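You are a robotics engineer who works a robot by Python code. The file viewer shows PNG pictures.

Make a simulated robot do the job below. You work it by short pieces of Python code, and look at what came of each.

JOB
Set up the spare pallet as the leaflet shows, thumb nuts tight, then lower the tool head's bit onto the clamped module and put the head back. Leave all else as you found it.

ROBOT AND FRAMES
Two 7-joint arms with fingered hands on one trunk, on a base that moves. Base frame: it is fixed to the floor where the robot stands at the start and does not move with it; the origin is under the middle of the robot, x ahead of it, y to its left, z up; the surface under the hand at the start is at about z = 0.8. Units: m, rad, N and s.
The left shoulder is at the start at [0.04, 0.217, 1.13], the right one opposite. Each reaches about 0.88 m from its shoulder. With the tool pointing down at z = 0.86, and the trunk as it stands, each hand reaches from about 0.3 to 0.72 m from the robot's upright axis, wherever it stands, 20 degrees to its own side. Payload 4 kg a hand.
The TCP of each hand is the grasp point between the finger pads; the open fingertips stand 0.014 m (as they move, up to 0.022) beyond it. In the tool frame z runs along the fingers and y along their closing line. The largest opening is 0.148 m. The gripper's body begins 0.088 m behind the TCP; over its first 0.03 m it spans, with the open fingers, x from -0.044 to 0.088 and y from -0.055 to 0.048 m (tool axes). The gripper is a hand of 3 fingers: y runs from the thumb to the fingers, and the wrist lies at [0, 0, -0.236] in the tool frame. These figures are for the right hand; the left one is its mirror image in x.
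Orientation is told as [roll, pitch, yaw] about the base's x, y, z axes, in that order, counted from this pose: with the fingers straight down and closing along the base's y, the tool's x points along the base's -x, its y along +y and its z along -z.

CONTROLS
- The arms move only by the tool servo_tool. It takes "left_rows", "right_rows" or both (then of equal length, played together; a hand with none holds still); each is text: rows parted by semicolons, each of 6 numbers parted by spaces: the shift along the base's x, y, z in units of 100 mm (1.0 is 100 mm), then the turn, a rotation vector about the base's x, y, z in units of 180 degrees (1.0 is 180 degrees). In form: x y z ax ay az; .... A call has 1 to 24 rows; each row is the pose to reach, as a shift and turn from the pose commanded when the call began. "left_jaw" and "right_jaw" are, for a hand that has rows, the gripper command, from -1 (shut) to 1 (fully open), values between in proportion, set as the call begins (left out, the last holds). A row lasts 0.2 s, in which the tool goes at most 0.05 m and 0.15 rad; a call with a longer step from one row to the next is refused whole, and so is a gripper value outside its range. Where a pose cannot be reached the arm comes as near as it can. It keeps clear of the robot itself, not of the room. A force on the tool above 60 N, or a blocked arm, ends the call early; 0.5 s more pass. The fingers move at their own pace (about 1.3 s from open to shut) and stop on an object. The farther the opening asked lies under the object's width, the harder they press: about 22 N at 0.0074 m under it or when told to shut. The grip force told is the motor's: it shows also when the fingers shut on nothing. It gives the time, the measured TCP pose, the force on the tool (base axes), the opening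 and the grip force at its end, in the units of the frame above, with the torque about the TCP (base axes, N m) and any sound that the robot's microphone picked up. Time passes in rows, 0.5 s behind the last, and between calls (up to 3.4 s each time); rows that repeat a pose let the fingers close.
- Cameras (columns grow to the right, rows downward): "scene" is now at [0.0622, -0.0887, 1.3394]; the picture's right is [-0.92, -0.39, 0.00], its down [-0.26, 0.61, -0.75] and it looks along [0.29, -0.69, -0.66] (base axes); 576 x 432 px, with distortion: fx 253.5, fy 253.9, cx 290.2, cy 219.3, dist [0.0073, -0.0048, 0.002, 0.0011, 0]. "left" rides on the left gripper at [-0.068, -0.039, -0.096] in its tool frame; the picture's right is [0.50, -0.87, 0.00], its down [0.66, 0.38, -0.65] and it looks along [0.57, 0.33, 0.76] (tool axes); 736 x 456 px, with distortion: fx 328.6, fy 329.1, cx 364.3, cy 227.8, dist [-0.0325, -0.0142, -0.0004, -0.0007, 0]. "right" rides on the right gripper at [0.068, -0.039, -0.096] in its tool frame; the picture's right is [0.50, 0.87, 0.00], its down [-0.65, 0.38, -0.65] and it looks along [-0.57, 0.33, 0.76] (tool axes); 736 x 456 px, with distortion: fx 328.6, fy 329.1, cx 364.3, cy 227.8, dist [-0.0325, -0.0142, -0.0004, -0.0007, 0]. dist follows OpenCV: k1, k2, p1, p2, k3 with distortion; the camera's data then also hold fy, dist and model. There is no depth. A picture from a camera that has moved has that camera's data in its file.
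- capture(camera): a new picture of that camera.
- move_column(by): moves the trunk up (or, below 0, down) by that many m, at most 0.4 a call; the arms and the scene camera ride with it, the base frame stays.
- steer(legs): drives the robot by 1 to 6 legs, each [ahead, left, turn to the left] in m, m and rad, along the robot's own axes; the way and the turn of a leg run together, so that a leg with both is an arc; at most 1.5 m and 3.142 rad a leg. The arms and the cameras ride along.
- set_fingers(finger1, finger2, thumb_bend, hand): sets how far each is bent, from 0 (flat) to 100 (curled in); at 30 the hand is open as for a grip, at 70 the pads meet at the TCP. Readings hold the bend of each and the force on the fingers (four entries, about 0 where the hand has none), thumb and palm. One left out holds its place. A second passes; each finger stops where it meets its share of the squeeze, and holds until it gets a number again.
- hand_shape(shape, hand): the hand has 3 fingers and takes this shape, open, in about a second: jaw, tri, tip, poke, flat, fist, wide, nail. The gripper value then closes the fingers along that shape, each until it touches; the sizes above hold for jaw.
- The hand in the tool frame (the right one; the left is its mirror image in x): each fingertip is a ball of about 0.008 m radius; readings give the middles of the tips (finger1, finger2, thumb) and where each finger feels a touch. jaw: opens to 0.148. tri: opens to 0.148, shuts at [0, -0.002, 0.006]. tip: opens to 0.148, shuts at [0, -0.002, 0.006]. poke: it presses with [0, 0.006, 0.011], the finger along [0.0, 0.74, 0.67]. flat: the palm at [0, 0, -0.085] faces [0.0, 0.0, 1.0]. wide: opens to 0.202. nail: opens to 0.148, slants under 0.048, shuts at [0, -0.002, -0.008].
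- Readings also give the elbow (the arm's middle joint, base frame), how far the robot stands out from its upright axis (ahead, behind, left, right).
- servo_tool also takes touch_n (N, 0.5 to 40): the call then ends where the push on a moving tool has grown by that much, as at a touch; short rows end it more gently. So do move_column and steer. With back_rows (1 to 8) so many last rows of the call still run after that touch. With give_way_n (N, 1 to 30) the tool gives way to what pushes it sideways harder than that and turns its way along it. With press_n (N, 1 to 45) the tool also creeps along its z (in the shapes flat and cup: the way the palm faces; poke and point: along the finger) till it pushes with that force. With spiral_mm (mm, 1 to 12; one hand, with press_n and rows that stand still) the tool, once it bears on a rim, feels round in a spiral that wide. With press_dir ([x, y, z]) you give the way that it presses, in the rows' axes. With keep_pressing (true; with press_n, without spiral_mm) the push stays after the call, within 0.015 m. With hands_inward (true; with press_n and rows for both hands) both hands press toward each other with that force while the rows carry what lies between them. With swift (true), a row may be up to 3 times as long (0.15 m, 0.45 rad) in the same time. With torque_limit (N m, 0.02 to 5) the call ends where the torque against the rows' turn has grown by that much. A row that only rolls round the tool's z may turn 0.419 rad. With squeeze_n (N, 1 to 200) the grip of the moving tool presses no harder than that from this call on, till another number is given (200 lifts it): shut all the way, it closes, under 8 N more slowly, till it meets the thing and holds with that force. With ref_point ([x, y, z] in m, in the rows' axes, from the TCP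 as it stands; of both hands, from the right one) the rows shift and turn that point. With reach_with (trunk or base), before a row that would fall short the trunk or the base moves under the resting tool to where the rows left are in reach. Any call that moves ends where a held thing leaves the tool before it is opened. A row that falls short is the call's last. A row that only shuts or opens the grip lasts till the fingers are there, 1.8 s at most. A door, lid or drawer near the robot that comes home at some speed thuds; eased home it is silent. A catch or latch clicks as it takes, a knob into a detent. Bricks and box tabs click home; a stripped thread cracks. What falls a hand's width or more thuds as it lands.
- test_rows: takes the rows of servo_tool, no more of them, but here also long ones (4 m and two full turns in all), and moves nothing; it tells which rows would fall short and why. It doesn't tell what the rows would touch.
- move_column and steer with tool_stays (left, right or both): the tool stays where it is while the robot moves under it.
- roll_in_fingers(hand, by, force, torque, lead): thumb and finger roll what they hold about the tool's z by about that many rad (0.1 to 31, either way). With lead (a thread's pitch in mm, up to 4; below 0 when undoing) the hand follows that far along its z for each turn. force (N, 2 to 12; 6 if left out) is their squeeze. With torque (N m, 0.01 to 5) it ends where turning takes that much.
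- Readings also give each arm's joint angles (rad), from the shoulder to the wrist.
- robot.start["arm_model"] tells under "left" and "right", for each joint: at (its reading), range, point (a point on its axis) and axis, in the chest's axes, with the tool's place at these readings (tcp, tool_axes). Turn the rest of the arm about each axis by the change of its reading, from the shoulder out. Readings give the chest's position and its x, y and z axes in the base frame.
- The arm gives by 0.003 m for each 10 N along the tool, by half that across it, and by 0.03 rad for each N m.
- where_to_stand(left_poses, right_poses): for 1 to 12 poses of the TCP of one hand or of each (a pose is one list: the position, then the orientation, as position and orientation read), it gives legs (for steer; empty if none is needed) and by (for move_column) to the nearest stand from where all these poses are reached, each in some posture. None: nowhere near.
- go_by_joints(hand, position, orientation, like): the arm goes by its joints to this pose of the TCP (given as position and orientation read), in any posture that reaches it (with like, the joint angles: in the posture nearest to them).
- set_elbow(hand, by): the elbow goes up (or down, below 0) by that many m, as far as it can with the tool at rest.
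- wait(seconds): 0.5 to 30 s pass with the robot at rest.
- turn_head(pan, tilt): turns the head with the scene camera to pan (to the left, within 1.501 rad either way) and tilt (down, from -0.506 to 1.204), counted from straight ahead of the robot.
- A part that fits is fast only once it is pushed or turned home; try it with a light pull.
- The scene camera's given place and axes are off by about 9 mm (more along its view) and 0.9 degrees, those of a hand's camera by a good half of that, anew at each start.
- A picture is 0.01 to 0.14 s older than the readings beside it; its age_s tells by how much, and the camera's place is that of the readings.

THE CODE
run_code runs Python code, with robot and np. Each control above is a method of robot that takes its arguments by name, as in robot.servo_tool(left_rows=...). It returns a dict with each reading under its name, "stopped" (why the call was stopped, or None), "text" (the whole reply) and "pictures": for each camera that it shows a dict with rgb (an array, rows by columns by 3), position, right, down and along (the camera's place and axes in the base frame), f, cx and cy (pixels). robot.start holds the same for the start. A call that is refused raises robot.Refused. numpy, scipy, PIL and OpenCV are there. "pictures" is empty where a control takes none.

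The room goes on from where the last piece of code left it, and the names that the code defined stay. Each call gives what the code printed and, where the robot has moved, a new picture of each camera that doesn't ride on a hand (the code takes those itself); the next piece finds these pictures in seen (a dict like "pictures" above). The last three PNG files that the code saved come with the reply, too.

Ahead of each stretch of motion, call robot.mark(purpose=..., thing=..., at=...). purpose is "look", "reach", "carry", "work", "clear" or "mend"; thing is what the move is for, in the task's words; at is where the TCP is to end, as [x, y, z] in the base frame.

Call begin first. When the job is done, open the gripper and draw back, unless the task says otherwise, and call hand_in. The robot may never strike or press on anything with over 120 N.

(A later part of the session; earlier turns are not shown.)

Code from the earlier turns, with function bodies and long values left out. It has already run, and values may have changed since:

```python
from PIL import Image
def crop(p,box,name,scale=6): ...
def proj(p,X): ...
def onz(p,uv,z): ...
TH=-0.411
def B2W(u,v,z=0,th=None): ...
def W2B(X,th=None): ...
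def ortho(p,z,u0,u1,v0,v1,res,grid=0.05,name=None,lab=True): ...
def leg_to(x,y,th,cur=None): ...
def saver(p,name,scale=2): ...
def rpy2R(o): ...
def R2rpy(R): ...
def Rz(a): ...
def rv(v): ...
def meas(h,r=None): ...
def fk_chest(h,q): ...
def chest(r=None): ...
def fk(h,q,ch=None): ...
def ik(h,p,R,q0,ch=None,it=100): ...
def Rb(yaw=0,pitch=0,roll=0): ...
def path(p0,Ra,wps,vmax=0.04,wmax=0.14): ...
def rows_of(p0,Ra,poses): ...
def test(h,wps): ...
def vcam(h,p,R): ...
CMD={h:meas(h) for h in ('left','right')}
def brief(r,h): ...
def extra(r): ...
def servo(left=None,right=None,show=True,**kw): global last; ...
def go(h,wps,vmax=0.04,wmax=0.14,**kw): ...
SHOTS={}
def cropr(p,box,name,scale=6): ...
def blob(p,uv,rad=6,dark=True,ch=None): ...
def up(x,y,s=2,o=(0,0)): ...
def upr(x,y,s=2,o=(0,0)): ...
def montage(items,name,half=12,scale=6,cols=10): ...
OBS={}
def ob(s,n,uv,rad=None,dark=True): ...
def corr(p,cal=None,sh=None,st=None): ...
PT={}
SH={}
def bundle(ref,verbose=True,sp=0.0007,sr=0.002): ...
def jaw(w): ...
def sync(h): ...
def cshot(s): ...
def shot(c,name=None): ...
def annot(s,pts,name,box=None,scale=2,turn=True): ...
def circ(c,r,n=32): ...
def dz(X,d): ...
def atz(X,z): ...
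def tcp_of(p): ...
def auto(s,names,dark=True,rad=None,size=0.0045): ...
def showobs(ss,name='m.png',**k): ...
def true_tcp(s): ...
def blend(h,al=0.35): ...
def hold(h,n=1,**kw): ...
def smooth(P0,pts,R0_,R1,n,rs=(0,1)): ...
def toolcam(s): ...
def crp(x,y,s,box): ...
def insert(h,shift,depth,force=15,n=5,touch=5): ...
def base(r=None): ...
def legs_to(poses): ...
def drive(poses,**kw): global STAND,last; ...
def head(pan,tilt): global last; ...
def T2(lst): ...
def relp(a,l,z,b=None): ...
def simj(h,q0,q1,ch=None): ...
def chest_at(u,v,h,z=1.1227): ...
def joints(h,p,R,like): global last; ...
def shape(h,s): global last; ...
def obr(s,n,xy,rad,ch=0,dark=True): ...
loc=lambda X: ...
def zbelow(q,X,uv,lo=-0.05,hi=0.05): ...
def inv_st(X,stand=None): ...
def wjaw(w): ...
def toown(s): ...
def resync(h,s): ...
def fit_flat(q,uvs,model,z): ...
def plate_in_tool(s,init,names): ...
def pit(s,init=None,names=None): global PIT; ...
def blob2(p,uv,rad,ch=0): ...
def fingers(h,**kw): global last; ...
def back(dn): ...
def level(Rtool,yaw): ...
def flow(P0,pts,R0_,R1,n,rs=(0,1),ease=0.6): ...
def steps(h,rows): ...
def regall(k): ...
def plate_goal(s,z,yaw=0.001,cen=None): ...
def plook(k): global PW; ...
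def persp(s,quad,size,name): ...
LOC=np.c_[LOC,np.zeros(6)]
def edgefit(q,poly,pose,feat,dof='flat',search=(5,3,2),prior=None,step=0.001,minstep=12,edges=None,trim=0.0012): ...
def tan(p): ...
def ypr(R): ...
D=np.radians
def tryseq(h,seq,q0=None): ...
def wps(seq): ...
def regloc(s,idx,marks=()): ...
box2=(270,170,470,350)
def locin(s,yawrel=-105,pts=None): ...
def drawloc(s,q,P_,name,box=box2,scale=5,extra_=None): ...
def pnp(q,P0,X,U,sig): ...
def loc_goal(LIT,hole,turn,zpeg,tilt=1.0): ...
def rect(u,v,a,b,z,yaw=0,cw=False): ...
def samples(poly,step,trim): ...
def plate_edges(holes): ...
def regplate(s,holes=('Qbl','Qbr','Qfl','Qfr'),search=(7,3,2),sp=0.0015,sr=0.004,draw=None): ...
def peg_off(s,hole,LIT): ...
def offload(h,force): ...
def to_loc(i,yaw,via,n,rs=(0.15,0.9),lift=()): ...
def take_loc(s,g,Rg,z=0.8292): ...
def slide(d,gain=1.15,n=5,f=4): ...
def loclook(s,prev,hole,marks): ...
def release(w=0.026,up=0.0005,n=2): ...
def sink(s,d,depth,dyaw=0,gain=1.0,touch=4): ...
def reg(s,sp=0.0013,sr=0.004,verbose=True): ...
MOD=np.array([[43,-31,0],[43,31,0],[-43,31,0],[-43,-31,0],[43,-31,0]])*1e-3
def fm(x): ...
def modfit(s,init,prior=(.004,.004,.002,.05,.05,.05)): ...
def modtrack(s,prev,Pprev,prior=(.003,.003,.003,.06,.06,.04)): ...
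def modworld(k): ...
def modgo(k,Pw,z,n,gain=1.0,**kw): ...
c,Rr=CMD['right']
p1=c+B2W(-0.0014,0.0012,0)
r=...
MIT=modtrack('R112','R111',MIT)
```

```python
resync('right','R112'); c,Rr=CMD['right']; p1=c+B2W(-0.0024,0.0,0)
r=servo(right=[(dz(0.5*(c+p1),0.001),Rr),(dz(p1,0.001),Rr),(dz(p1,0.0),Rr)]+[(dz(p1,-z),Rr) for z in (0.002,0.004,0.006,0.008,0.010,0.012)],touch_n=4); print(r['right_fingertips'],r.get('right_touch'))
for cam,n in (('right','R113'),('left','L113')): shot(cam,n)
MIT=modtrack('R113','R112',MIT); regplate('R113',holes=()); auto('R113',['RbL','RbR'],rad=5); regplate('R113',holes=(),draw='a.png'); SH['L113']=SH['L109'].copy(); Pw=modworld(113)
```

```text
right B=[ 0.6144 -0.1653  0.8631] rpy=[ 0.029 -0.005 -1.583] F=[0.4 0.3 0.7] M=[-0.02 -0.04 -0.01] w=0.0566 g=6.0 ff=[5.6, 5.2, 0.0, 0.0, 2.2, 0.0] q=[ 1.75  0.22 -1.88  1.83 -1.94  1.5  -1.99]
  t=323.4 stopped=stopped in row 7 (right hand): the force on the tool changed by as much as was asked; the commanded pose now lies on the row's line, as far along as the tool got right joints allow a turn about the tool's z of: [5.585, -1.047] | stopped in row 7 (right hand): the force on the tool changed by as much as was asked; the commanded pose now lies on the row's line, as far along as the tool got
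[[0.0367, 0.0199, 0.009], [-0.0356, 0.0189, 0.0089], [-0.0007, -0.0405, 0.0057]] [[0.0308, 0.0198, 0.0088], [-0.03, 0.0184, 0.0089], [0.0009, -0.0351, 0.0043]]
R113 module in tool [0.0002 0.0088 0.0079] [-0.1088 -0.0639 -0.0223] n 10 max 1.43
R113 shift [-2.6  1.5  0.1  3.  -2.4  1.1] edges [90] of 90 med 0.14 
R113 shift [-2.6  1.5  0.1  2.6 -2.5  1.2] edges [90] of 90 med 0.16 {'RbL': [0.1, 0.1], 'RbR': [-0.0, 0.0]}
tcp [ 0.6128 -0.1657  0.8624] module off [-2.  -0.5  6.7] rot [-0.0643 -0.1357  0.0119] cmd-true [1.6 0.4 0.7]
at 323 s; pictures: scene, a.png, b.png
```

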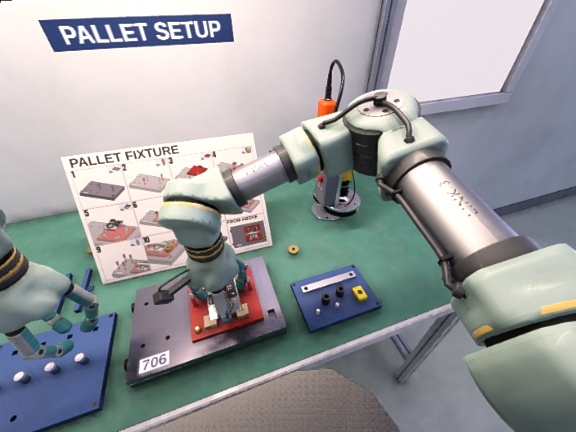

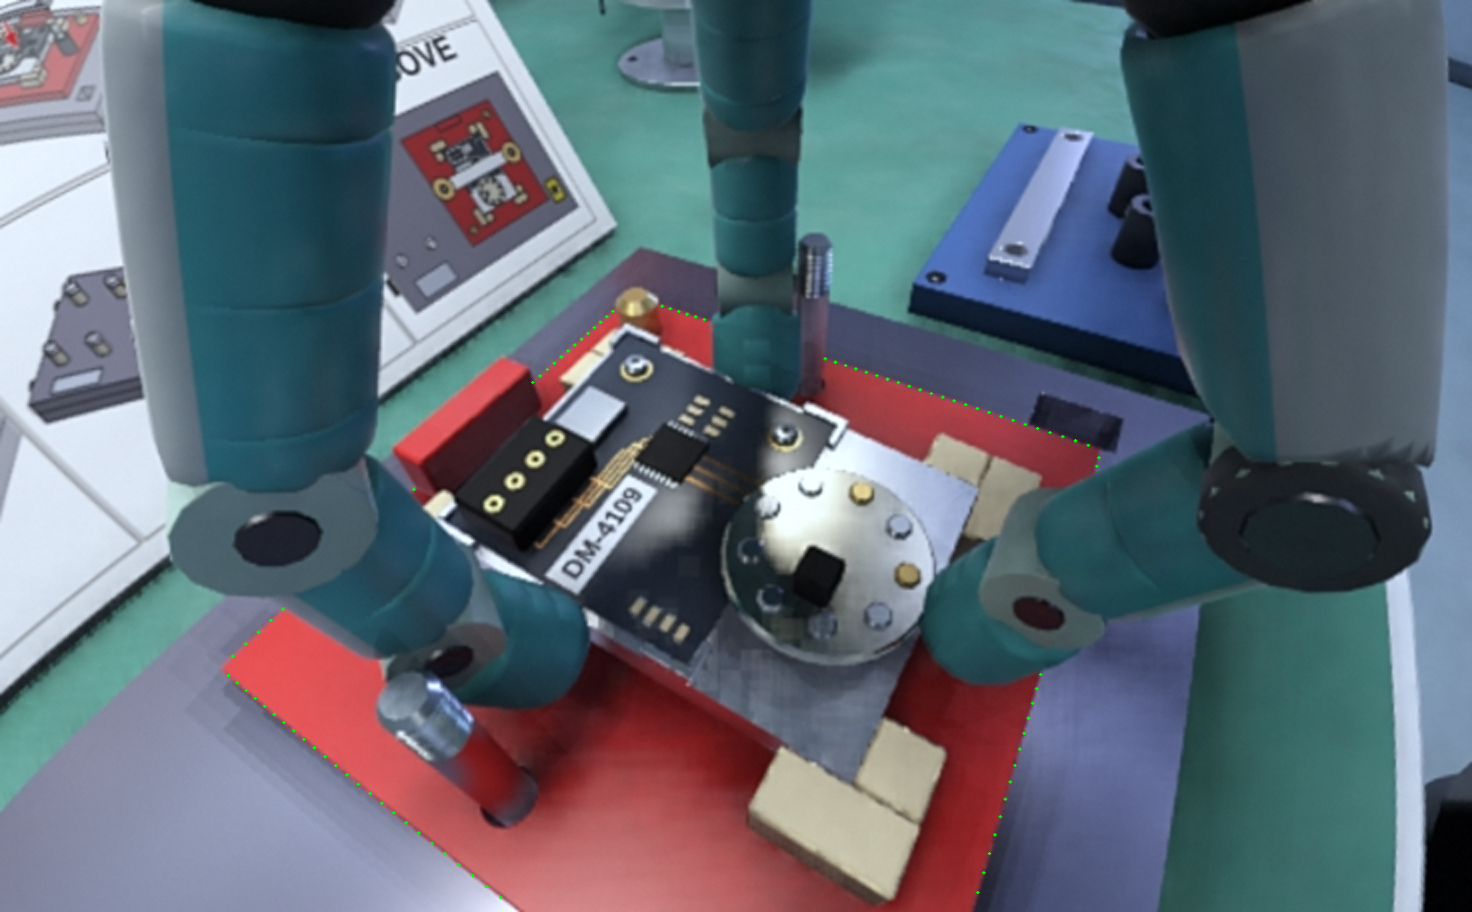

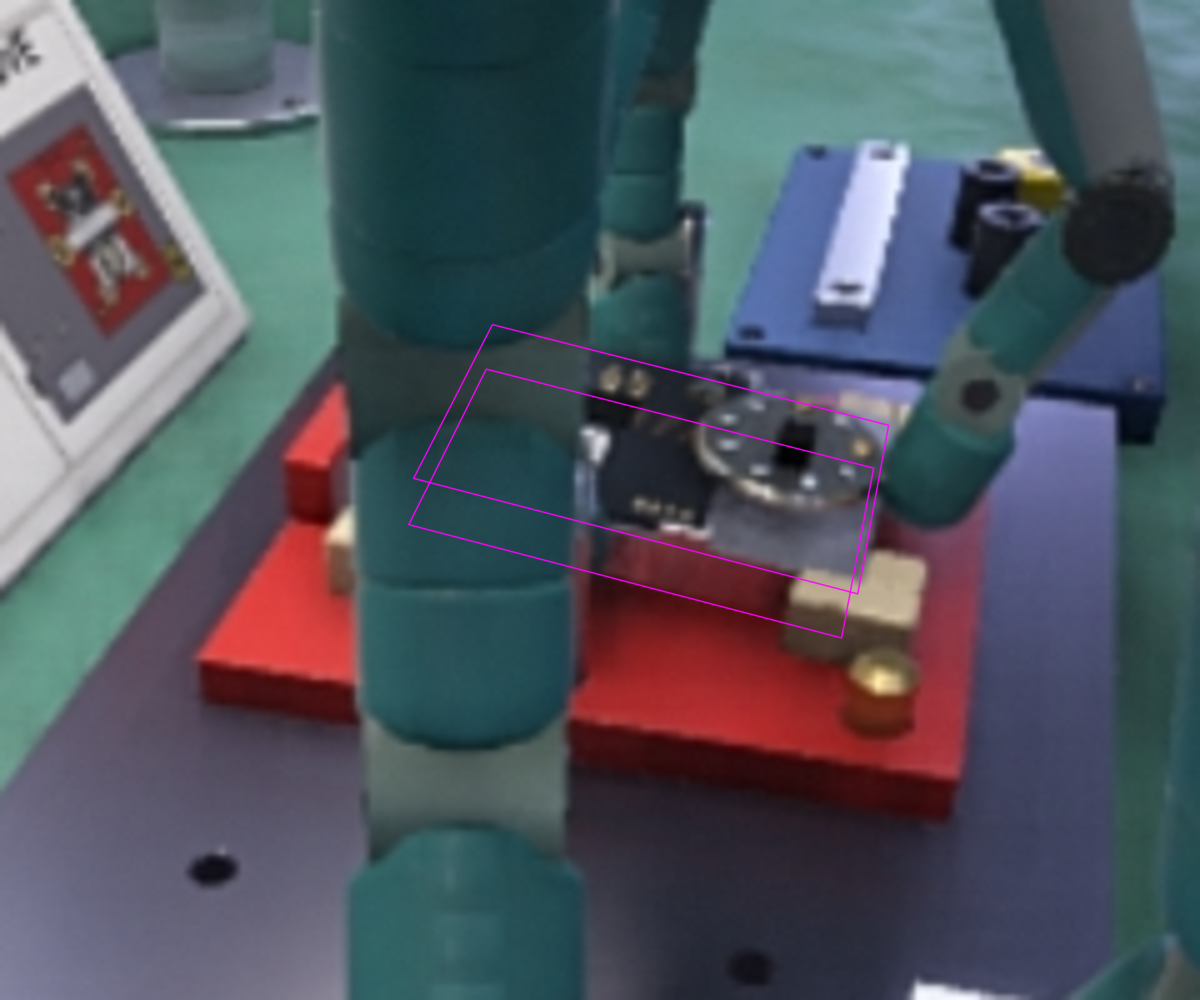

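```python
resync('right','R113'); c,Rr=CMD['right']; p1=c+B2W(0.0002,0.002,0); Rr=Rz(0.006)@Rr
r=servo(right=[(dz(0.5*(c+p1),0.0007),Rr),(dz(p1,0.0007),Rr),(dz(p1,0.0),Rr)]+[(dz(p1,-z),Rr) for z in (0.002,0.004,0.006,0.007,0.008)],touch_n=5); print(r['right_fingertips'],r.get('right_touch'))
for cam,n in (('right','R114'),('left','L114')): shot(cam,n)
MIT=modtrack('R114','R113',MIT); regplate('R114',holes=()); auto('R114',['RbL','RbR'],rad=5); regplate('R114',holes=(),draw='a.png'); SH['L114']=SH['L109'].copy(); Pw=modworld(114)
```

```text
right B=[ 0.6159 -0.1634  0.8561] rpy=[ 0.026  0.    -1.581] F=[ 0.7 -1.2  4. ] M=[-0.03  0.04 -0.02] w=0.0564 g=7.1 ff=[4.7, 7.1, 0.1, 0.0, 2.9, 0.0] q=[ 1.74  0.22 -1.89  1.82 -1.94  1.49 -1.99]
  t=325.5 stopped=None right joints allow a turn about the tool's z of: [5.585, -1.047]
[[0.0367, 0.0199, 0.009], [-0.0369, 0.0193, 0.0093], [-0.0007, -0.0405, 0.0057]] [[0.0314, 0.0208, 0.0089], [-0.0327, 0.0188, 0.0124], [-0.0004, -0.035, 0.0058]]
R114 module in tool [-0.0003  0.0095  0.0065] [-0.0055 -0.0442 -0.0244] n 9 max 1.29
R114 shift [-2.5  1.1 -1.1  2.4 -0.7 -0.1] edges [94] of 94 med 0.15 
R114 shift [-2.5  1.1 -1.1  1.9 -0.8 -0.2] edges [94] of 94 med 0.16 {'RbL': [0.1, 0.2], 'RbR': [-0.1, -0.0]}
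tcp [ 0.6133 -0.1636  0.8559] module off [-1.   1.1  1.6] rot [-0.041  -0.0301  0.0133] cmd-true [-0.2 -0.1 -1.4]
at 325 s; pictures: scene, a.png, b.png
```

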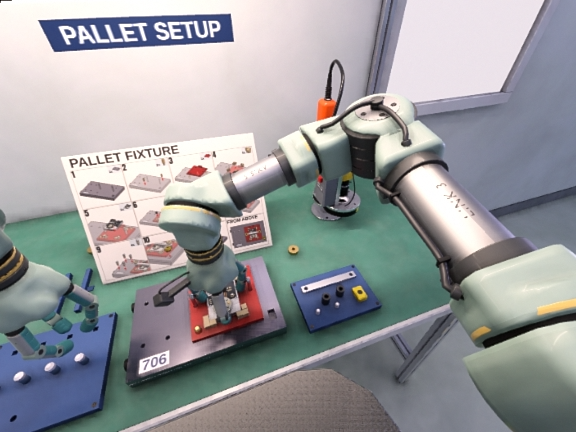

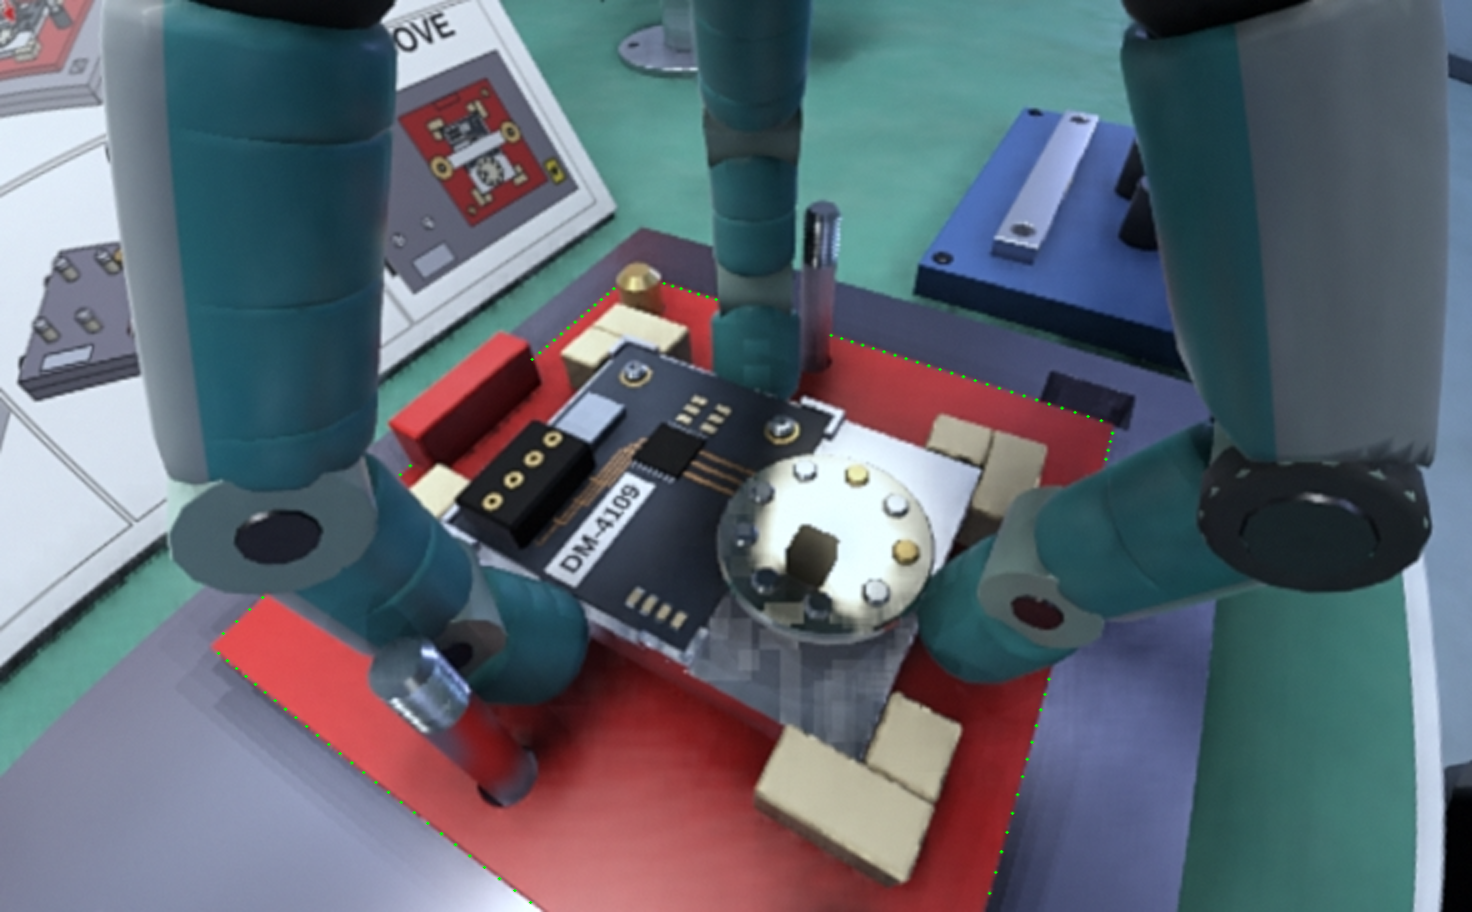

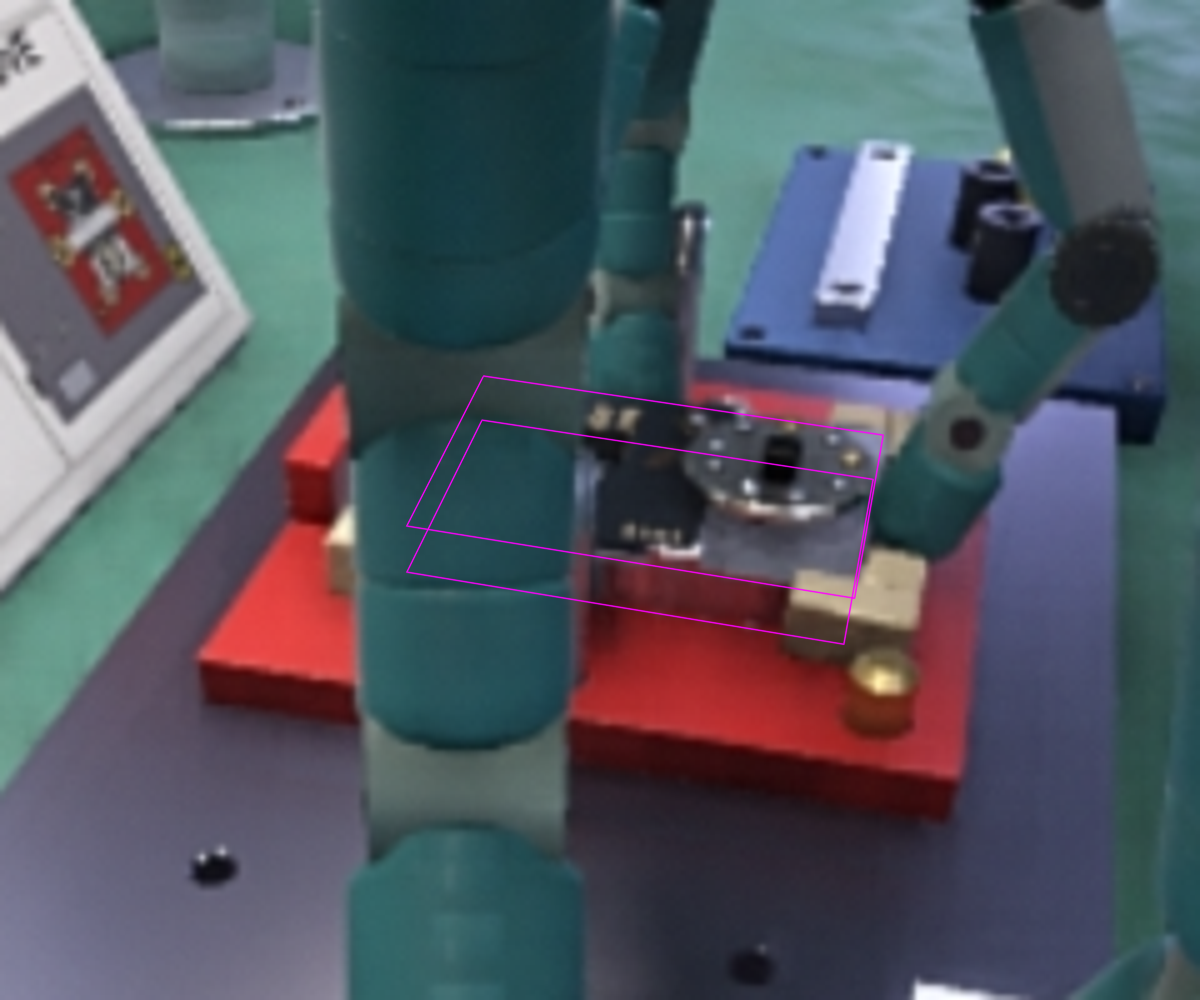

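```python
resync('right','R114'); c,Rr=CMD['right']
robot.mark(purpose='clear',thing='module',at=list(map(float,dz(c,0.05))))
r=servo(right=[(dz(c,0.0003),Rr),(dz(c,0.0005),Rr)],right_jaw=wjaw(0.081)); print(r['right_fingertips'],r.get('right_touch'))
for cam,n in (('right','R115'),('left','L115')): shot(cam,n)
MIT=modtrack('R115','R114',MIT); regplate('R115',holes=()); auto('R115',['RbL','RbR'],rad=5); regplate('R115',holes=(),draw='a.png'); SH['L115']=SH['L109'].copy(); Pw=modworld(115)
ims=[ortho(cshot(s),z,0.52,0.62,-0.49,-0.32,0.0003,grid=0.02) for z in (0.82,0.835) for s in ['R71','R102']]
Image.fromarray(np.vstack([np.hstack(ims[:2]),np.hstack(ims[2:])])).save('c.png')
```

```text
right B=[ 0.6152 -0.163   0.8543] rpy=[ 0.026 -0.002 -1.581] F=[-0.   1.1  0.2] M=[0.01 0.   0.04] w=0.0818 g=0.0 ff=[0.0, 0.0, 0.1, 0.0, 0.1, 0.0] q=[ 1.74  0.22 -1.89  1.83 -1.95  1.49 -1.98]
  t=327.1 stopped=None right joints allow a turn about the tool's z of: [5.585, -1.047]
[[0.043, 0.0237, 0.0063], [-0.0425, 0.0257, 0.0061], [-0.0001, -0.0487, 0.0052]] None
R115 module in tool [-0.0008  0.0099  0.0058] [ 0.0118 -0.0091 -0.0295] n 9 max 1.01
R115 shift [-2.  -0.2  0.6  1.1 -2.  -1. ] edges [93] of 93 med 0.13 
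R115 shift [-2.  -0.2  0.5  0.  -2.1 -0.6] edges [93] of 93 med 0.13 {'RbL': [-0.0, 0.3], 'RbR': [0.1, 0.0]}
tcp [ 0.6129 -0.1634  0.8545] module off [-1.   0.8  0.9] rot [-0.0075 -0.0153  0.0195] cmd-true [ 0.4 -0.2  1.9]
at 327 s; pictures: scene, a.png, b.png, c.png
```

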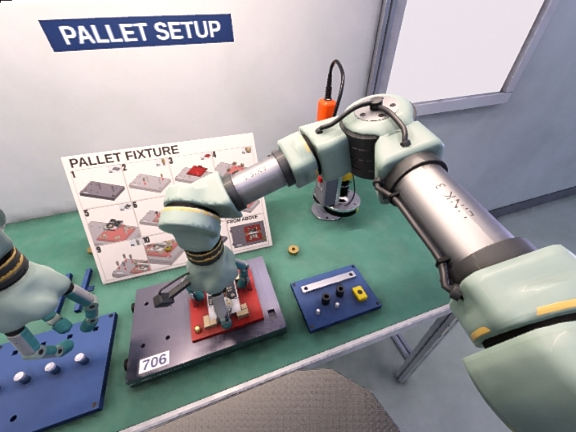

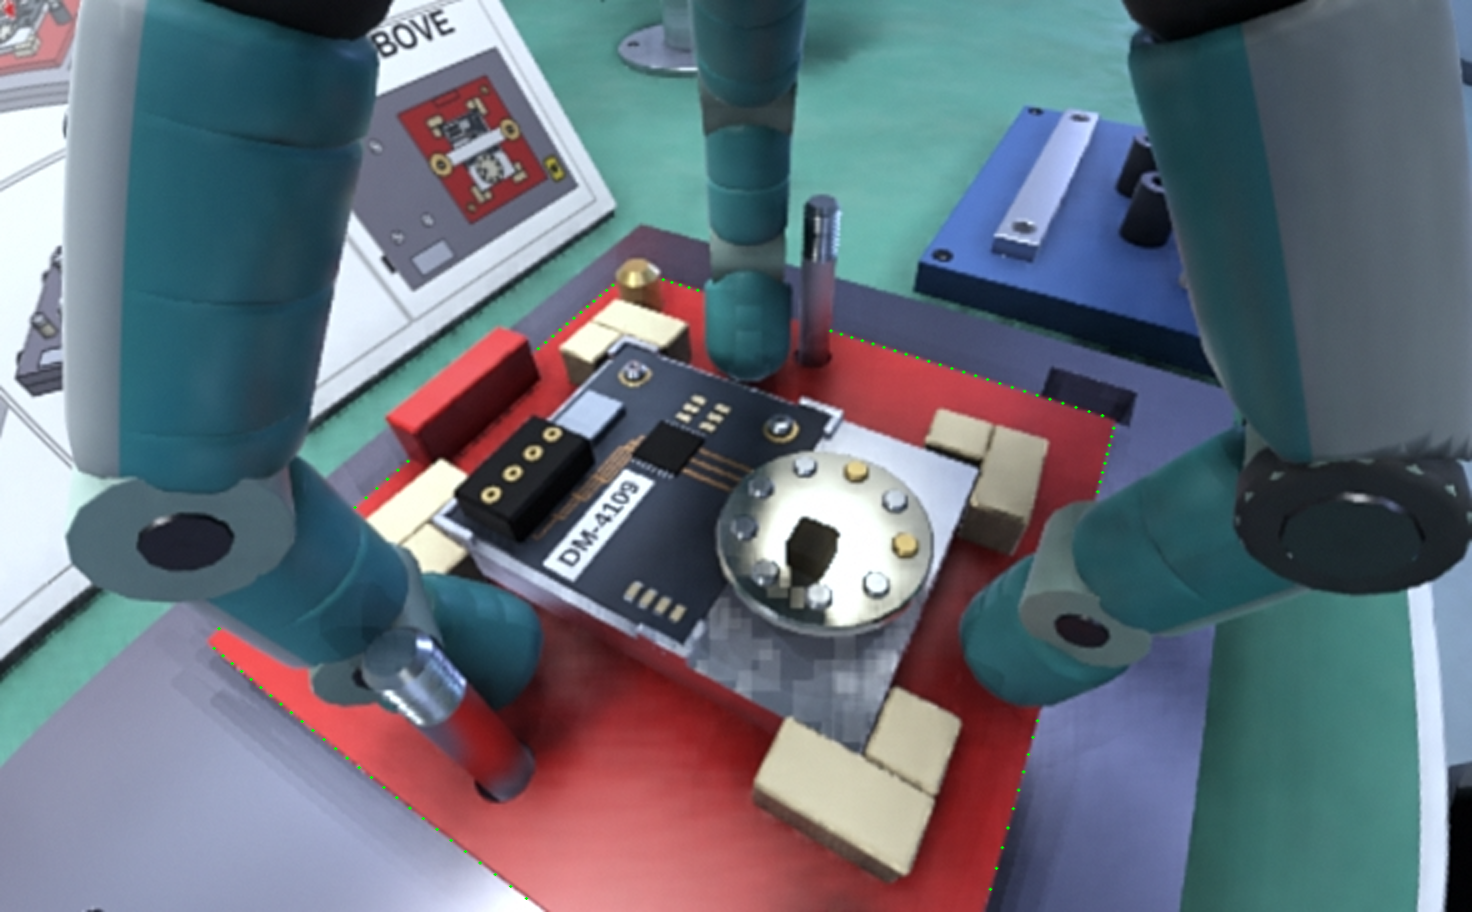

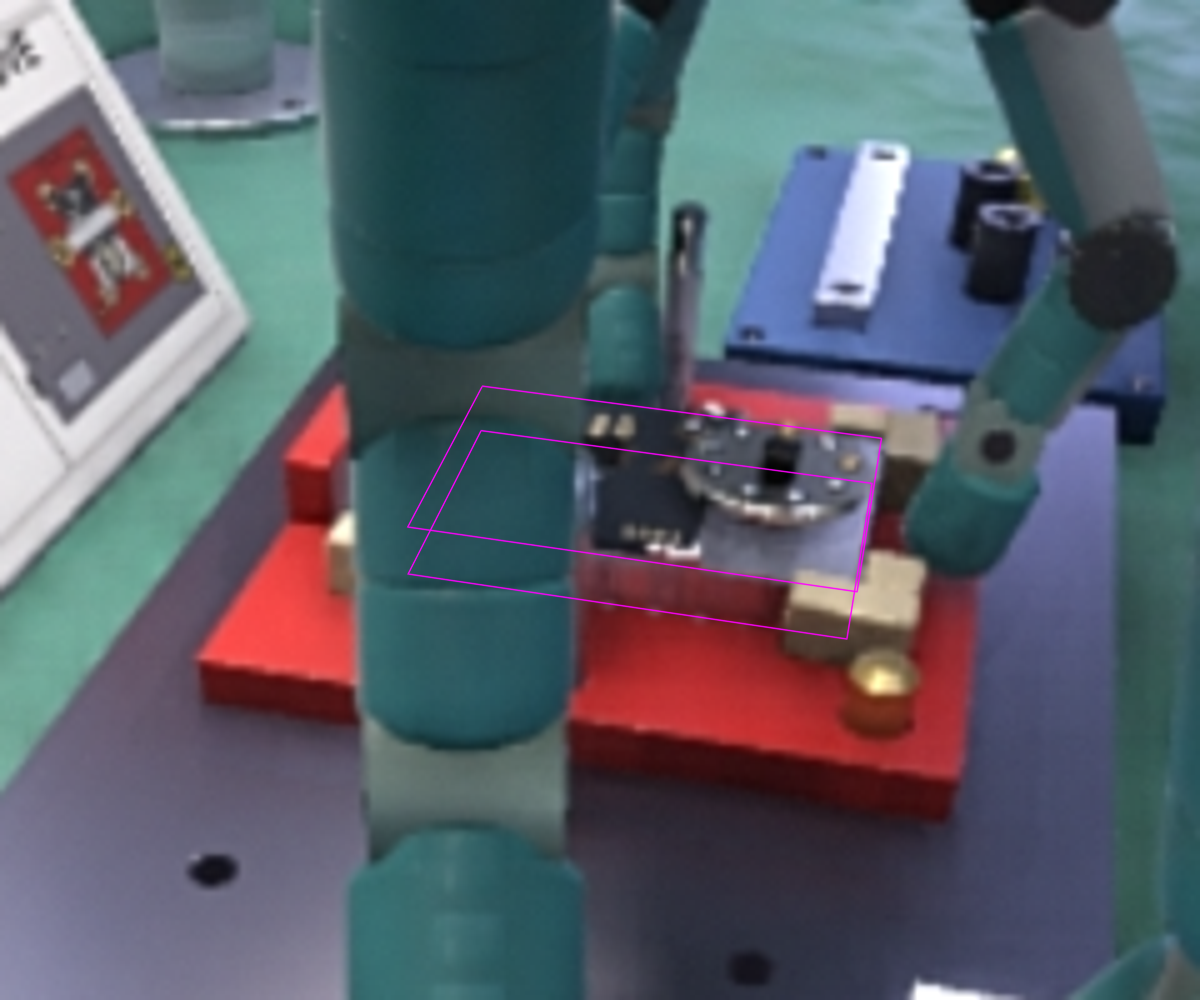

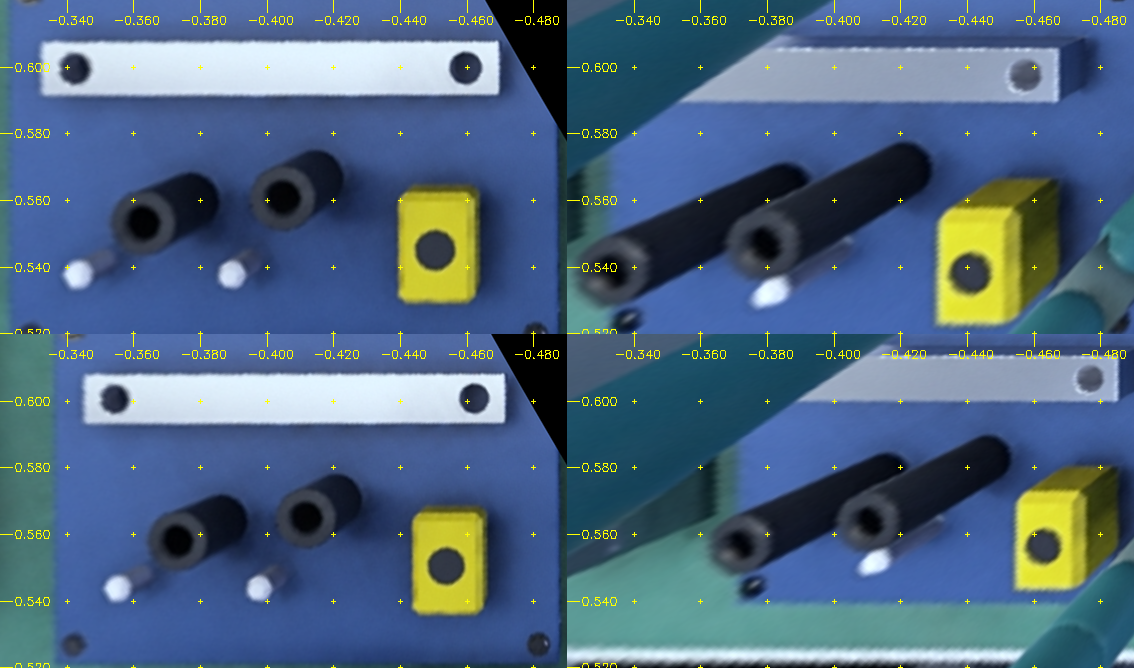

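```python
PT['SP1']=B2W(0.5578,-0.3735,0.8355); PT['SP2']=B2W(0.565,-0.4118,0.8355)
resync('right','R115'); c,Rr=CMD['right']; R27=Rb(D(270))
r=servo(right=[(dz(c,0.008),Rr),(dz(c,0.025),Rr),(dz(c,0.045),Rr)],show=False)
robot.mark(purpose='reach',thing='spacer',at=list(map(float,atz(PT['SP2'],0.837))))
c=CMD['right'][0]
rowsR=flow(c,[B2W(0.60,-0.22,0.912),B2W(0.57,-0.38,0.89),atz(PT['SP2'],0.868),atz(PT['SP2'],0.855)],Rr,R27,10,ease=0.6)
resync('left','L115'); cl,Rl=CMD['left']; rowsL=flow(cl,[B2W(0.60,0.125,0.915)],Rl,Rb(D(150)),7,ease=0.7)
print(steps('right',rowsR))
r=servo(left=rowsL,right=rowsR,right_jaw=wjaw(0.028))
for cam,n in (('right','R116'),('left','L116'),('scene','S116')): shot(cam,n)
regplate('L116',holes=()); saver(SHOTS['R116'],'a.png',2); cropr(SHOTS['L116'],(380,20,560,170),'b.png',6)
```

```text
(np.float64(0.03660003115729813), np.float64(0.0032550510598341052))
left B=[0.6007 0.1242 0.9152] rpy=[0.007 0.    2.614] F=[-0.1  0.1  0.1] M=[0.   0.02 0.01] w=0.0214 g=0.1 ff=[0.0, 0.0, 0.0, 0.1, 0.0, 0.1] q=[ 1.69  1.02 -1.63  2.05 -2.11  1.91  1.45]
right B=[ 0.5662 -0.4144  0.856 ] rpy=[ 0.     0.003 -1.571] F=[-0.3 -0.  -1.3] M=[ 0.02 -0.02  0.01] w=0.0284 g=0.0 ff=[0.0, 0.1, 0.1, 0.1, 0.0, 0.1] q=[ 1.86  0.92 -2.08  2.21 -2.02  1.48 -2.32]
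  t=331.5 stopped=None left joints allow a turn about the tool's z of: [4.538, -2.094] | right joints allow a turn about the tool's z of: [5.934, -0.698]
L116 shift [ 0.7 -1.2  0.5  3.9 -2.2  1.8] edges [78] of 80 med 0.13
at 331 s; pictures: scene, a.png, b.png
```

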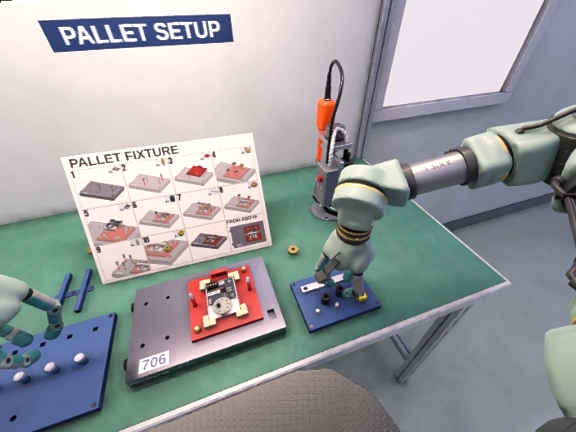

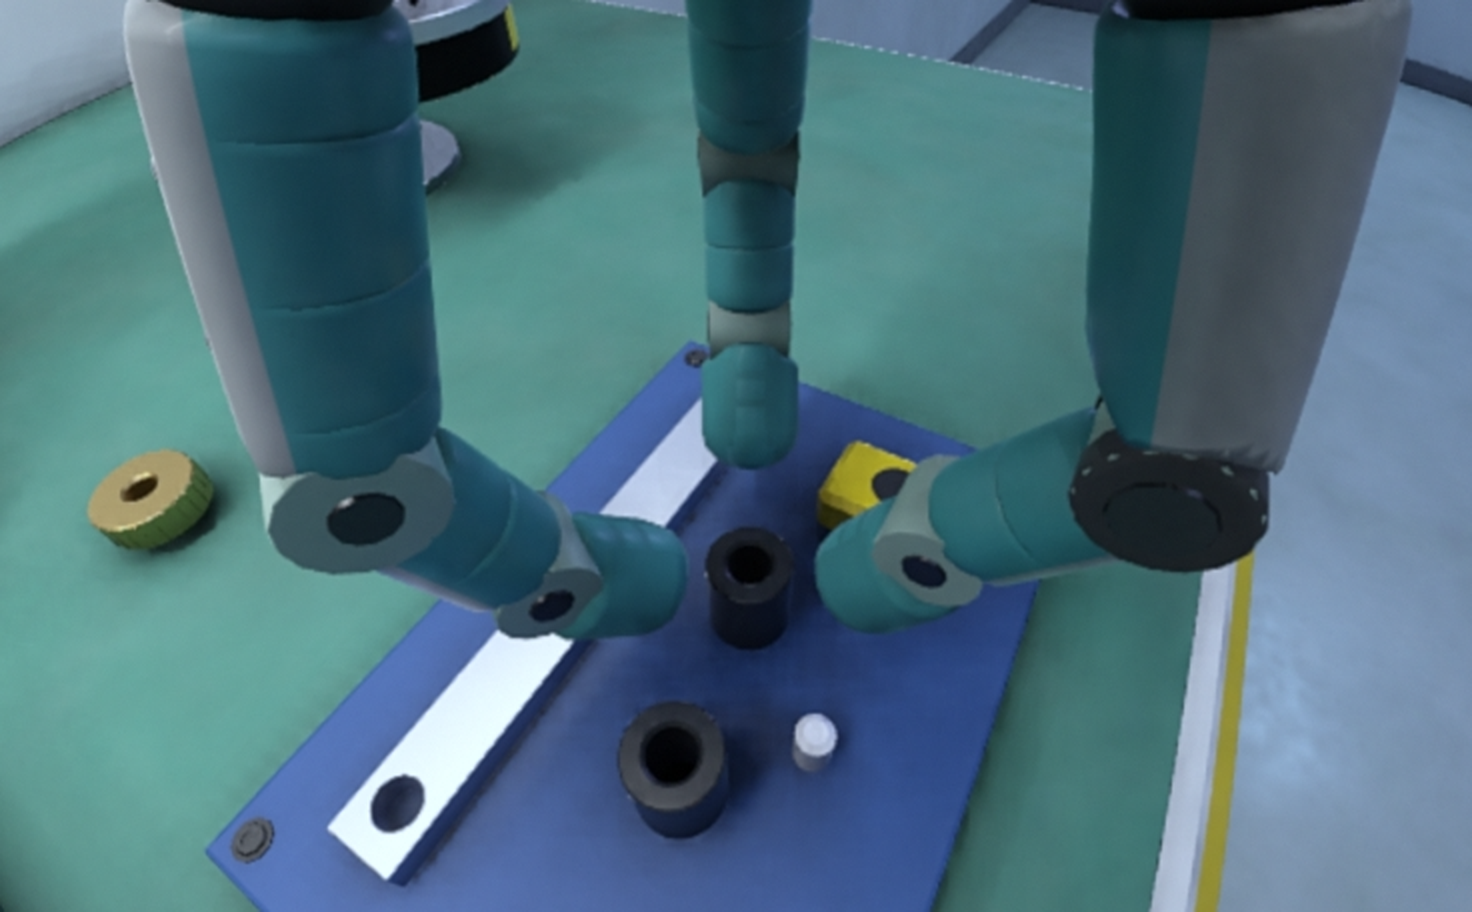

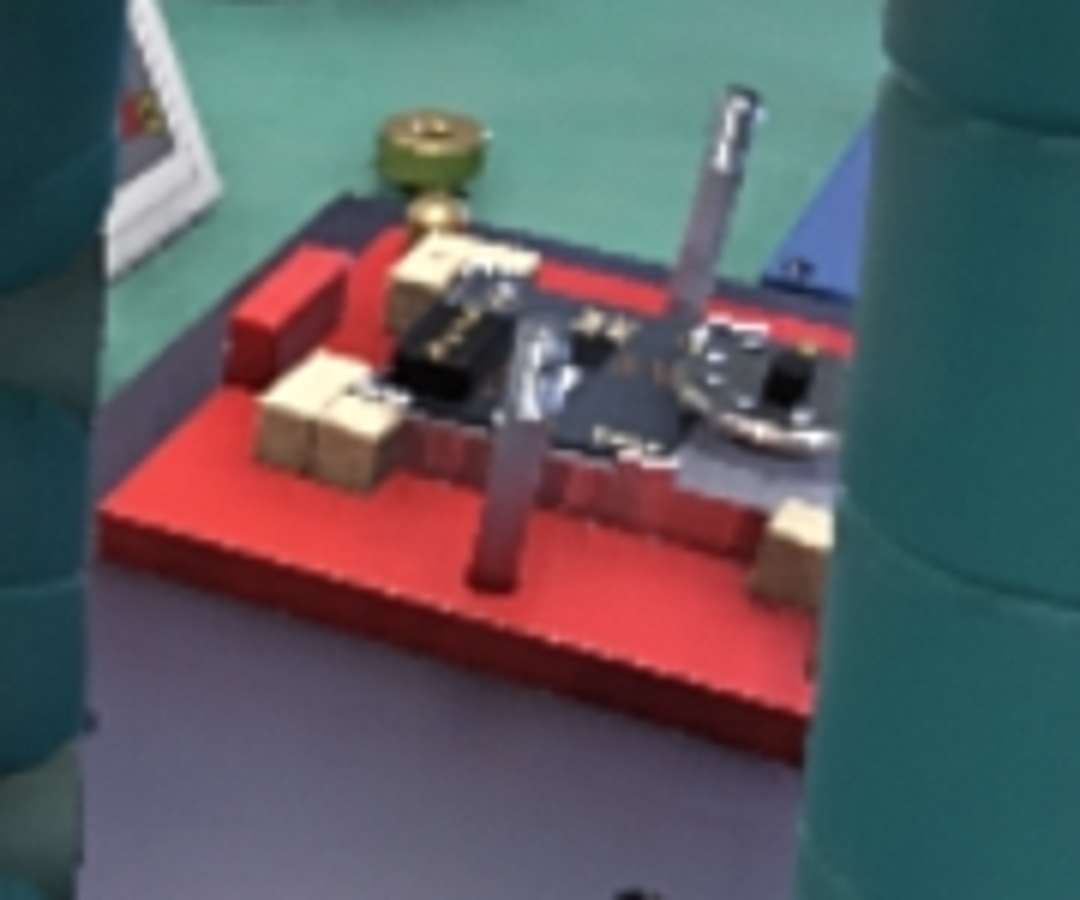

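```python
Pw0=(atz(Pw[0],0.848),Rz(TH+np.pi+0.015))
annot('L116',dict(a=Pw0[0]+MOD@Pw0[1].T,b=Pw0[0]+(MOD-[0,0,0.01])@Pw0[1].T),'b.png',box=(380,40,540,140),scale=8)
ob('R116','RbL',upr(252,839),14); ob('R116','RbR',upr(695,357),6); reg('R116')
ob('R71','RbL',upr(995,512),1e-9) if False else None
def tri_blob(name,lst,dark=True):
    o=[]
    for s,uv,rad in lst: OBS[(s,name)]=blob(SHOTS[s],uv,rad,dark) if rad else np.array(uv); o.append((s,OBS[(s,name)]))
    X,e=T2(o); PT[name]=X; print(name,W2B(X),e); return X
tri_blob('SP2',[('R116',upr(748,563),13),('R71',upr(736,604),11),('R102',upr(1008,154),0)])
tri_blob('SP1',[('R116',upr(670,755),20),('R71',upr(777,501),10),('R102',upr(1060,111),0)])
tri_blob('bL',[('R116',upr(397,803),18),('R71',upr(921,514),9),('R110',upr(1022,275),0)])
tri_blob('bR',[('R71',upr(760,841),13),('R102',upr(992,321),0),('R101',upr(1144,418),0)])
tri_blob('N2',[('R116',upr(139,487),0),('L75',upr(519,269),0),('L94',upr(215,311),0)])
tri_blob('TG',[('R71',upr(609,703),13),('R102',upr(858,203),12),('R101',upr(1011,299),12)])
print(W2B(true_tcp('R116')[0]-PT['SP2']))
```

```text
R116 shift [-2.6 -0.1  0.9  1.5 -0.1 -5.2] res {'RbL': [0.1, 0.0], 'RbR': [-0.4, -0.0]} tcp [ 0.5646 -0.4146  0.8546]
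SP2 [ 0.5649 -0.4123  0.8359] [array([1.1, 0.1]), array([0.6, 0.1]), array([ 0.2, -0.1])]
SP1 [ 0.558  -0.3741  0.8362] [array([ 0.2, -0. ]), array([0.7, 0. ]), array([-0.7, -0.1])]
bL [ 0.5992 -0.3443  0.822 ] [array([ 0.2, -0.7]), array([ 0.7, -0. ]), array([0.6, 0.4])]
bR [ 0.5991 -0.4602  0.8223] [array([1.7, 0.6]), array([-0.4, -0.2]), array([-1.3, -0.6])]
N2 [ 0.727  -0.3607  0.8156] [array([ 0.2, -0.2]), array([-1. ,  0.3]), array([ 1.1, -0.6])]
TG [ 0.548  -0.4525  0.8291] [array([0.6, 0.5]), array([-0.2,  1.3]), array([-0.2, -1.6])]
[-0.0003 -0.0023  0.0187]
at 331 s; pictures: b.png
```

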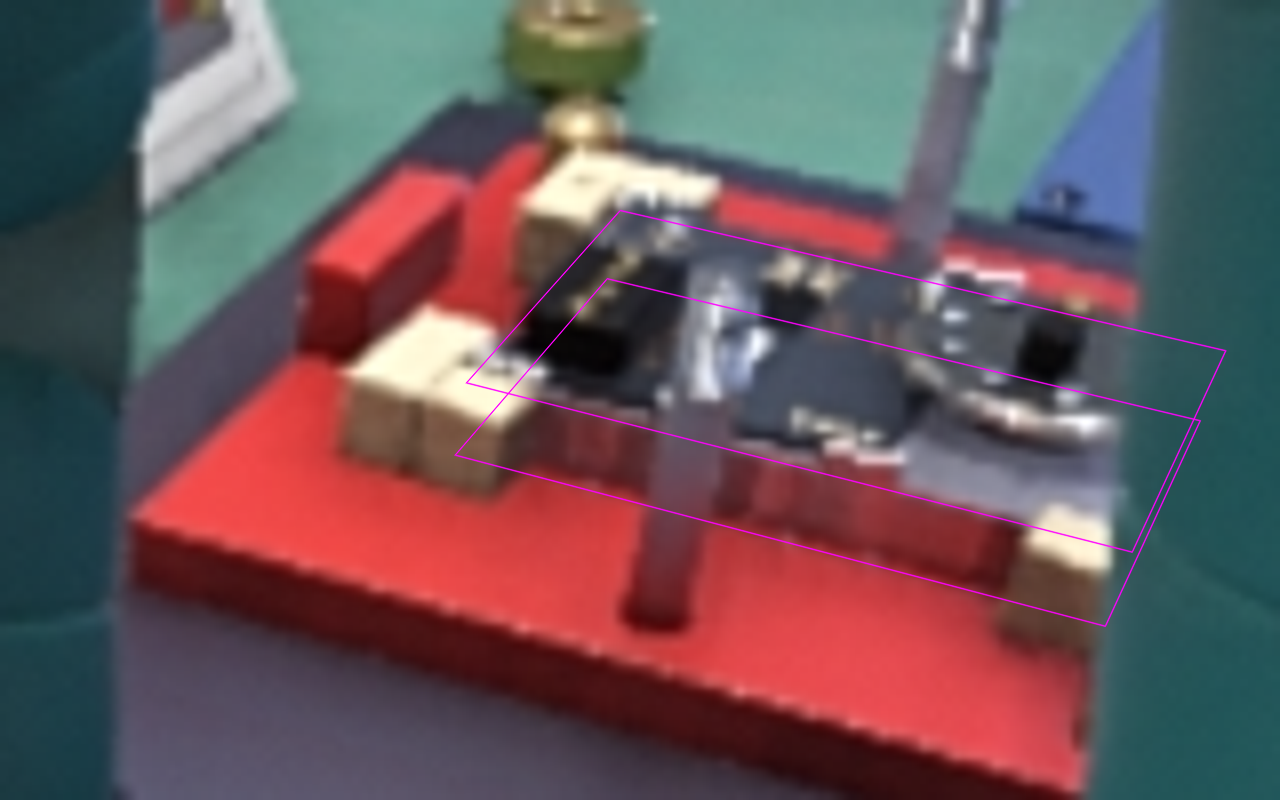

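```python
def descend(h,s,target,Rg,n=3,gain=0.85):
    resync(h,s); c,_=CMD[h]; d=target-c; rows=[]
    for i in range(1,n+1):
        f=np.sin(i/n*np.pi/2); rows.append((c+np.r_[gain*d[:2]*min(1,2*i/n),d[2]*(0.4*i/n+0.6*f)],Rg))
    return servo(**{h:rows})
r=descend('right','R116',atz(PT['SP2'],0.8365),R27)
r=hold('right',2,right_jaw=-1,squeeze_n=12); print(r['right_fingertips'],r.get('right_touch'))
shot('right','R117'); cropr(SHOTS['R117'],box2,'a.png',5)
```

```text
right B=[ 0.5652 -0.4107  0.8368] rpy=[ 0.003 -0.009 -1.569] F=[ 0.7 -0.4  0.3] M=[-0.02  0.    0.  ] w=0.0284 g=0.0 ff=[0.0, 0.0, 0.1, 0.0, 0.0, 0.0] q=[ 1.82  0.9  -2.09  2.21 -2.07  1.46 -2.27]
  t=332.4 stopped=None right joints allow a turn about the tool's z of: [5.934, -0.873]
right B=[ 0.5655 -0.4108  0.8368] rpy=[ 0.003 -0.009 -1.569] F=[ 0.5  0.1 -0.5] M=[ 0.    0.   -0.01] w=0.0146 g=12.2 ff=[10.5, 11.1, 0.1, 0.0, 10.7, 0.0] q=[ 1.82  0.9  -2.09  2.21 -2.07  1.46 -2.28]
  t=333.7 stopped=None right joints allow a turn about the tool's z of: [5.934, -0.873]
[[0.0132, 0.0067, 0.0049], [-0.0117, 0.0067, 0.0048], [0.0007, -0.0132, 0.005]] [[0.0089, 0.0057, 0.0052], [-0.0078, 0.0048, 0.0052], [-0.0002, -0.0082, 0.0048]]
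at 334 s; pictures: scene, a.png
```

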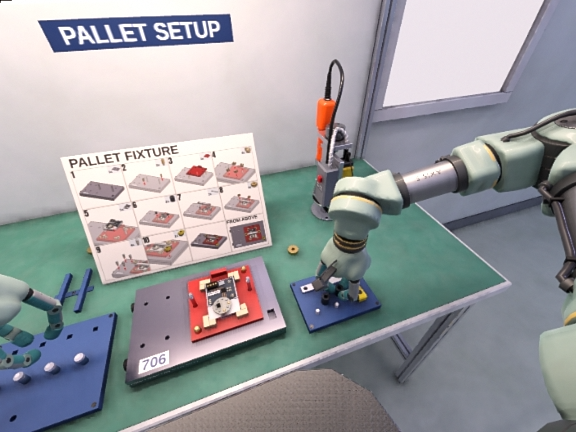

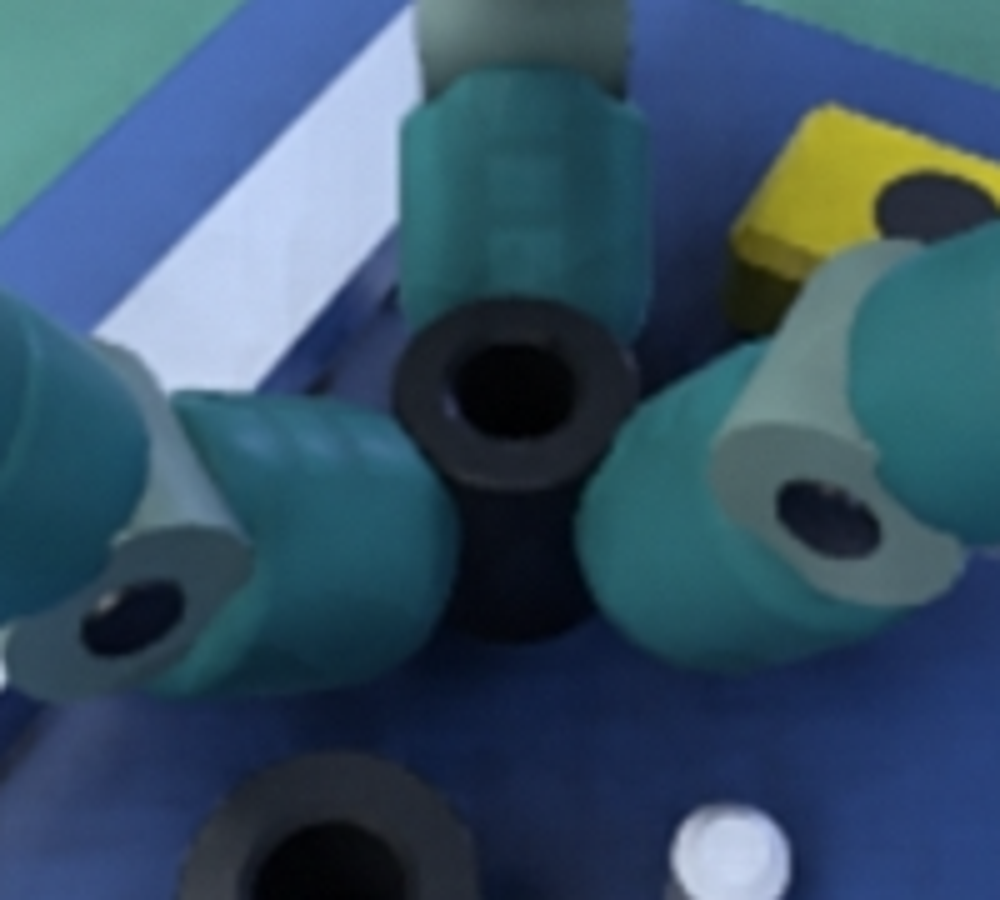

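```python
def circ(c,R,r,n=48):
    a=np.linspace(0,2*np.pi,n+1); return c+np.c_[r*np.cos(a),r*np.sin(a),0*a]@R.T
def drawq(s,q,polys,name,box=box2,scale=5,turn=True):
    SHOTS['_']=dict(q); old=globals()['cshot']; globals()['cshot']=lambda s_:q
    try: annot('_',polys,name,box=box,scale=scale,turn=turn)
    finally: globals()['cshot']=old; SHOTS.pop('_')
PT['s1']=B2W(0.6288,-0.1071,0.8786); PT['s2']=B2W(0.6291,-0.2229,0.8786)
robot.mark(purpose='carry',thing='spacer',at=list(map(float,atz(PT['s2'],0.863))))
c,Rr=CMD['right']; ph=atz(PT['s2'],0.9065)
rows=[(dz(c,0.006),R27),(dz(c,0.02),R27)]+flow(dz(c,0.02),[B2W(0.57,-0.40,0.885),B2W(0.605,-0.295,0.915),atz(ph,0.916)+B2W(-0.004,-0.012),ph],R27,R27,10,ease=0.7)
print(steps('right',rows)); r=servo(right=rows)
for cam,n in (('right','R118'),('left','L118')): shot(cam,n)
regplate('R118',holes=(),draw='a.png'); SH['L118']=SH['L116'].copy()
tc=toolcam('R118'); top=onz(tc,crp(515,393,5,box2),0.0005); print(top)
drawq('R118',tc,dict(a=circ(top,np.eye(3),0.00875),b=circ(top+[0,0,0.0228],np.eye(3),0.00875)),'b.png'); cropr(SHOTS['L118'],(460,0,560,90),'c.png',10)
```

```text
(np.float64(0.03337866353789266), np.float64(0.0))
right B=[ 0.6307 -0.2223  0.9097] rpy=[ 0.003 -0.011 -1.569] F=[-0.9  0.6 -0.8] M=[-0.02  0.   -0.01] w=0.0147 g=11.7 ff=[10.6, 11.1, 0.0, 0.0, 10.5, 0.0] q=[ 1.85  0.37 -1.88  1.84 -1.84  1.57 -2.19]
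  t=336.7 stopped=None right joints allow a turn about the tool's z of: [5.76, -0.698]
R118 shift [-1.5  0.6  1.3 -0.7  0.3 -0.7] edges [54] of 54 med 0.11 
[-0.0002  0.002   0.0005]
at 337 s; pictures: scene, a.png, b.png, c.png
```

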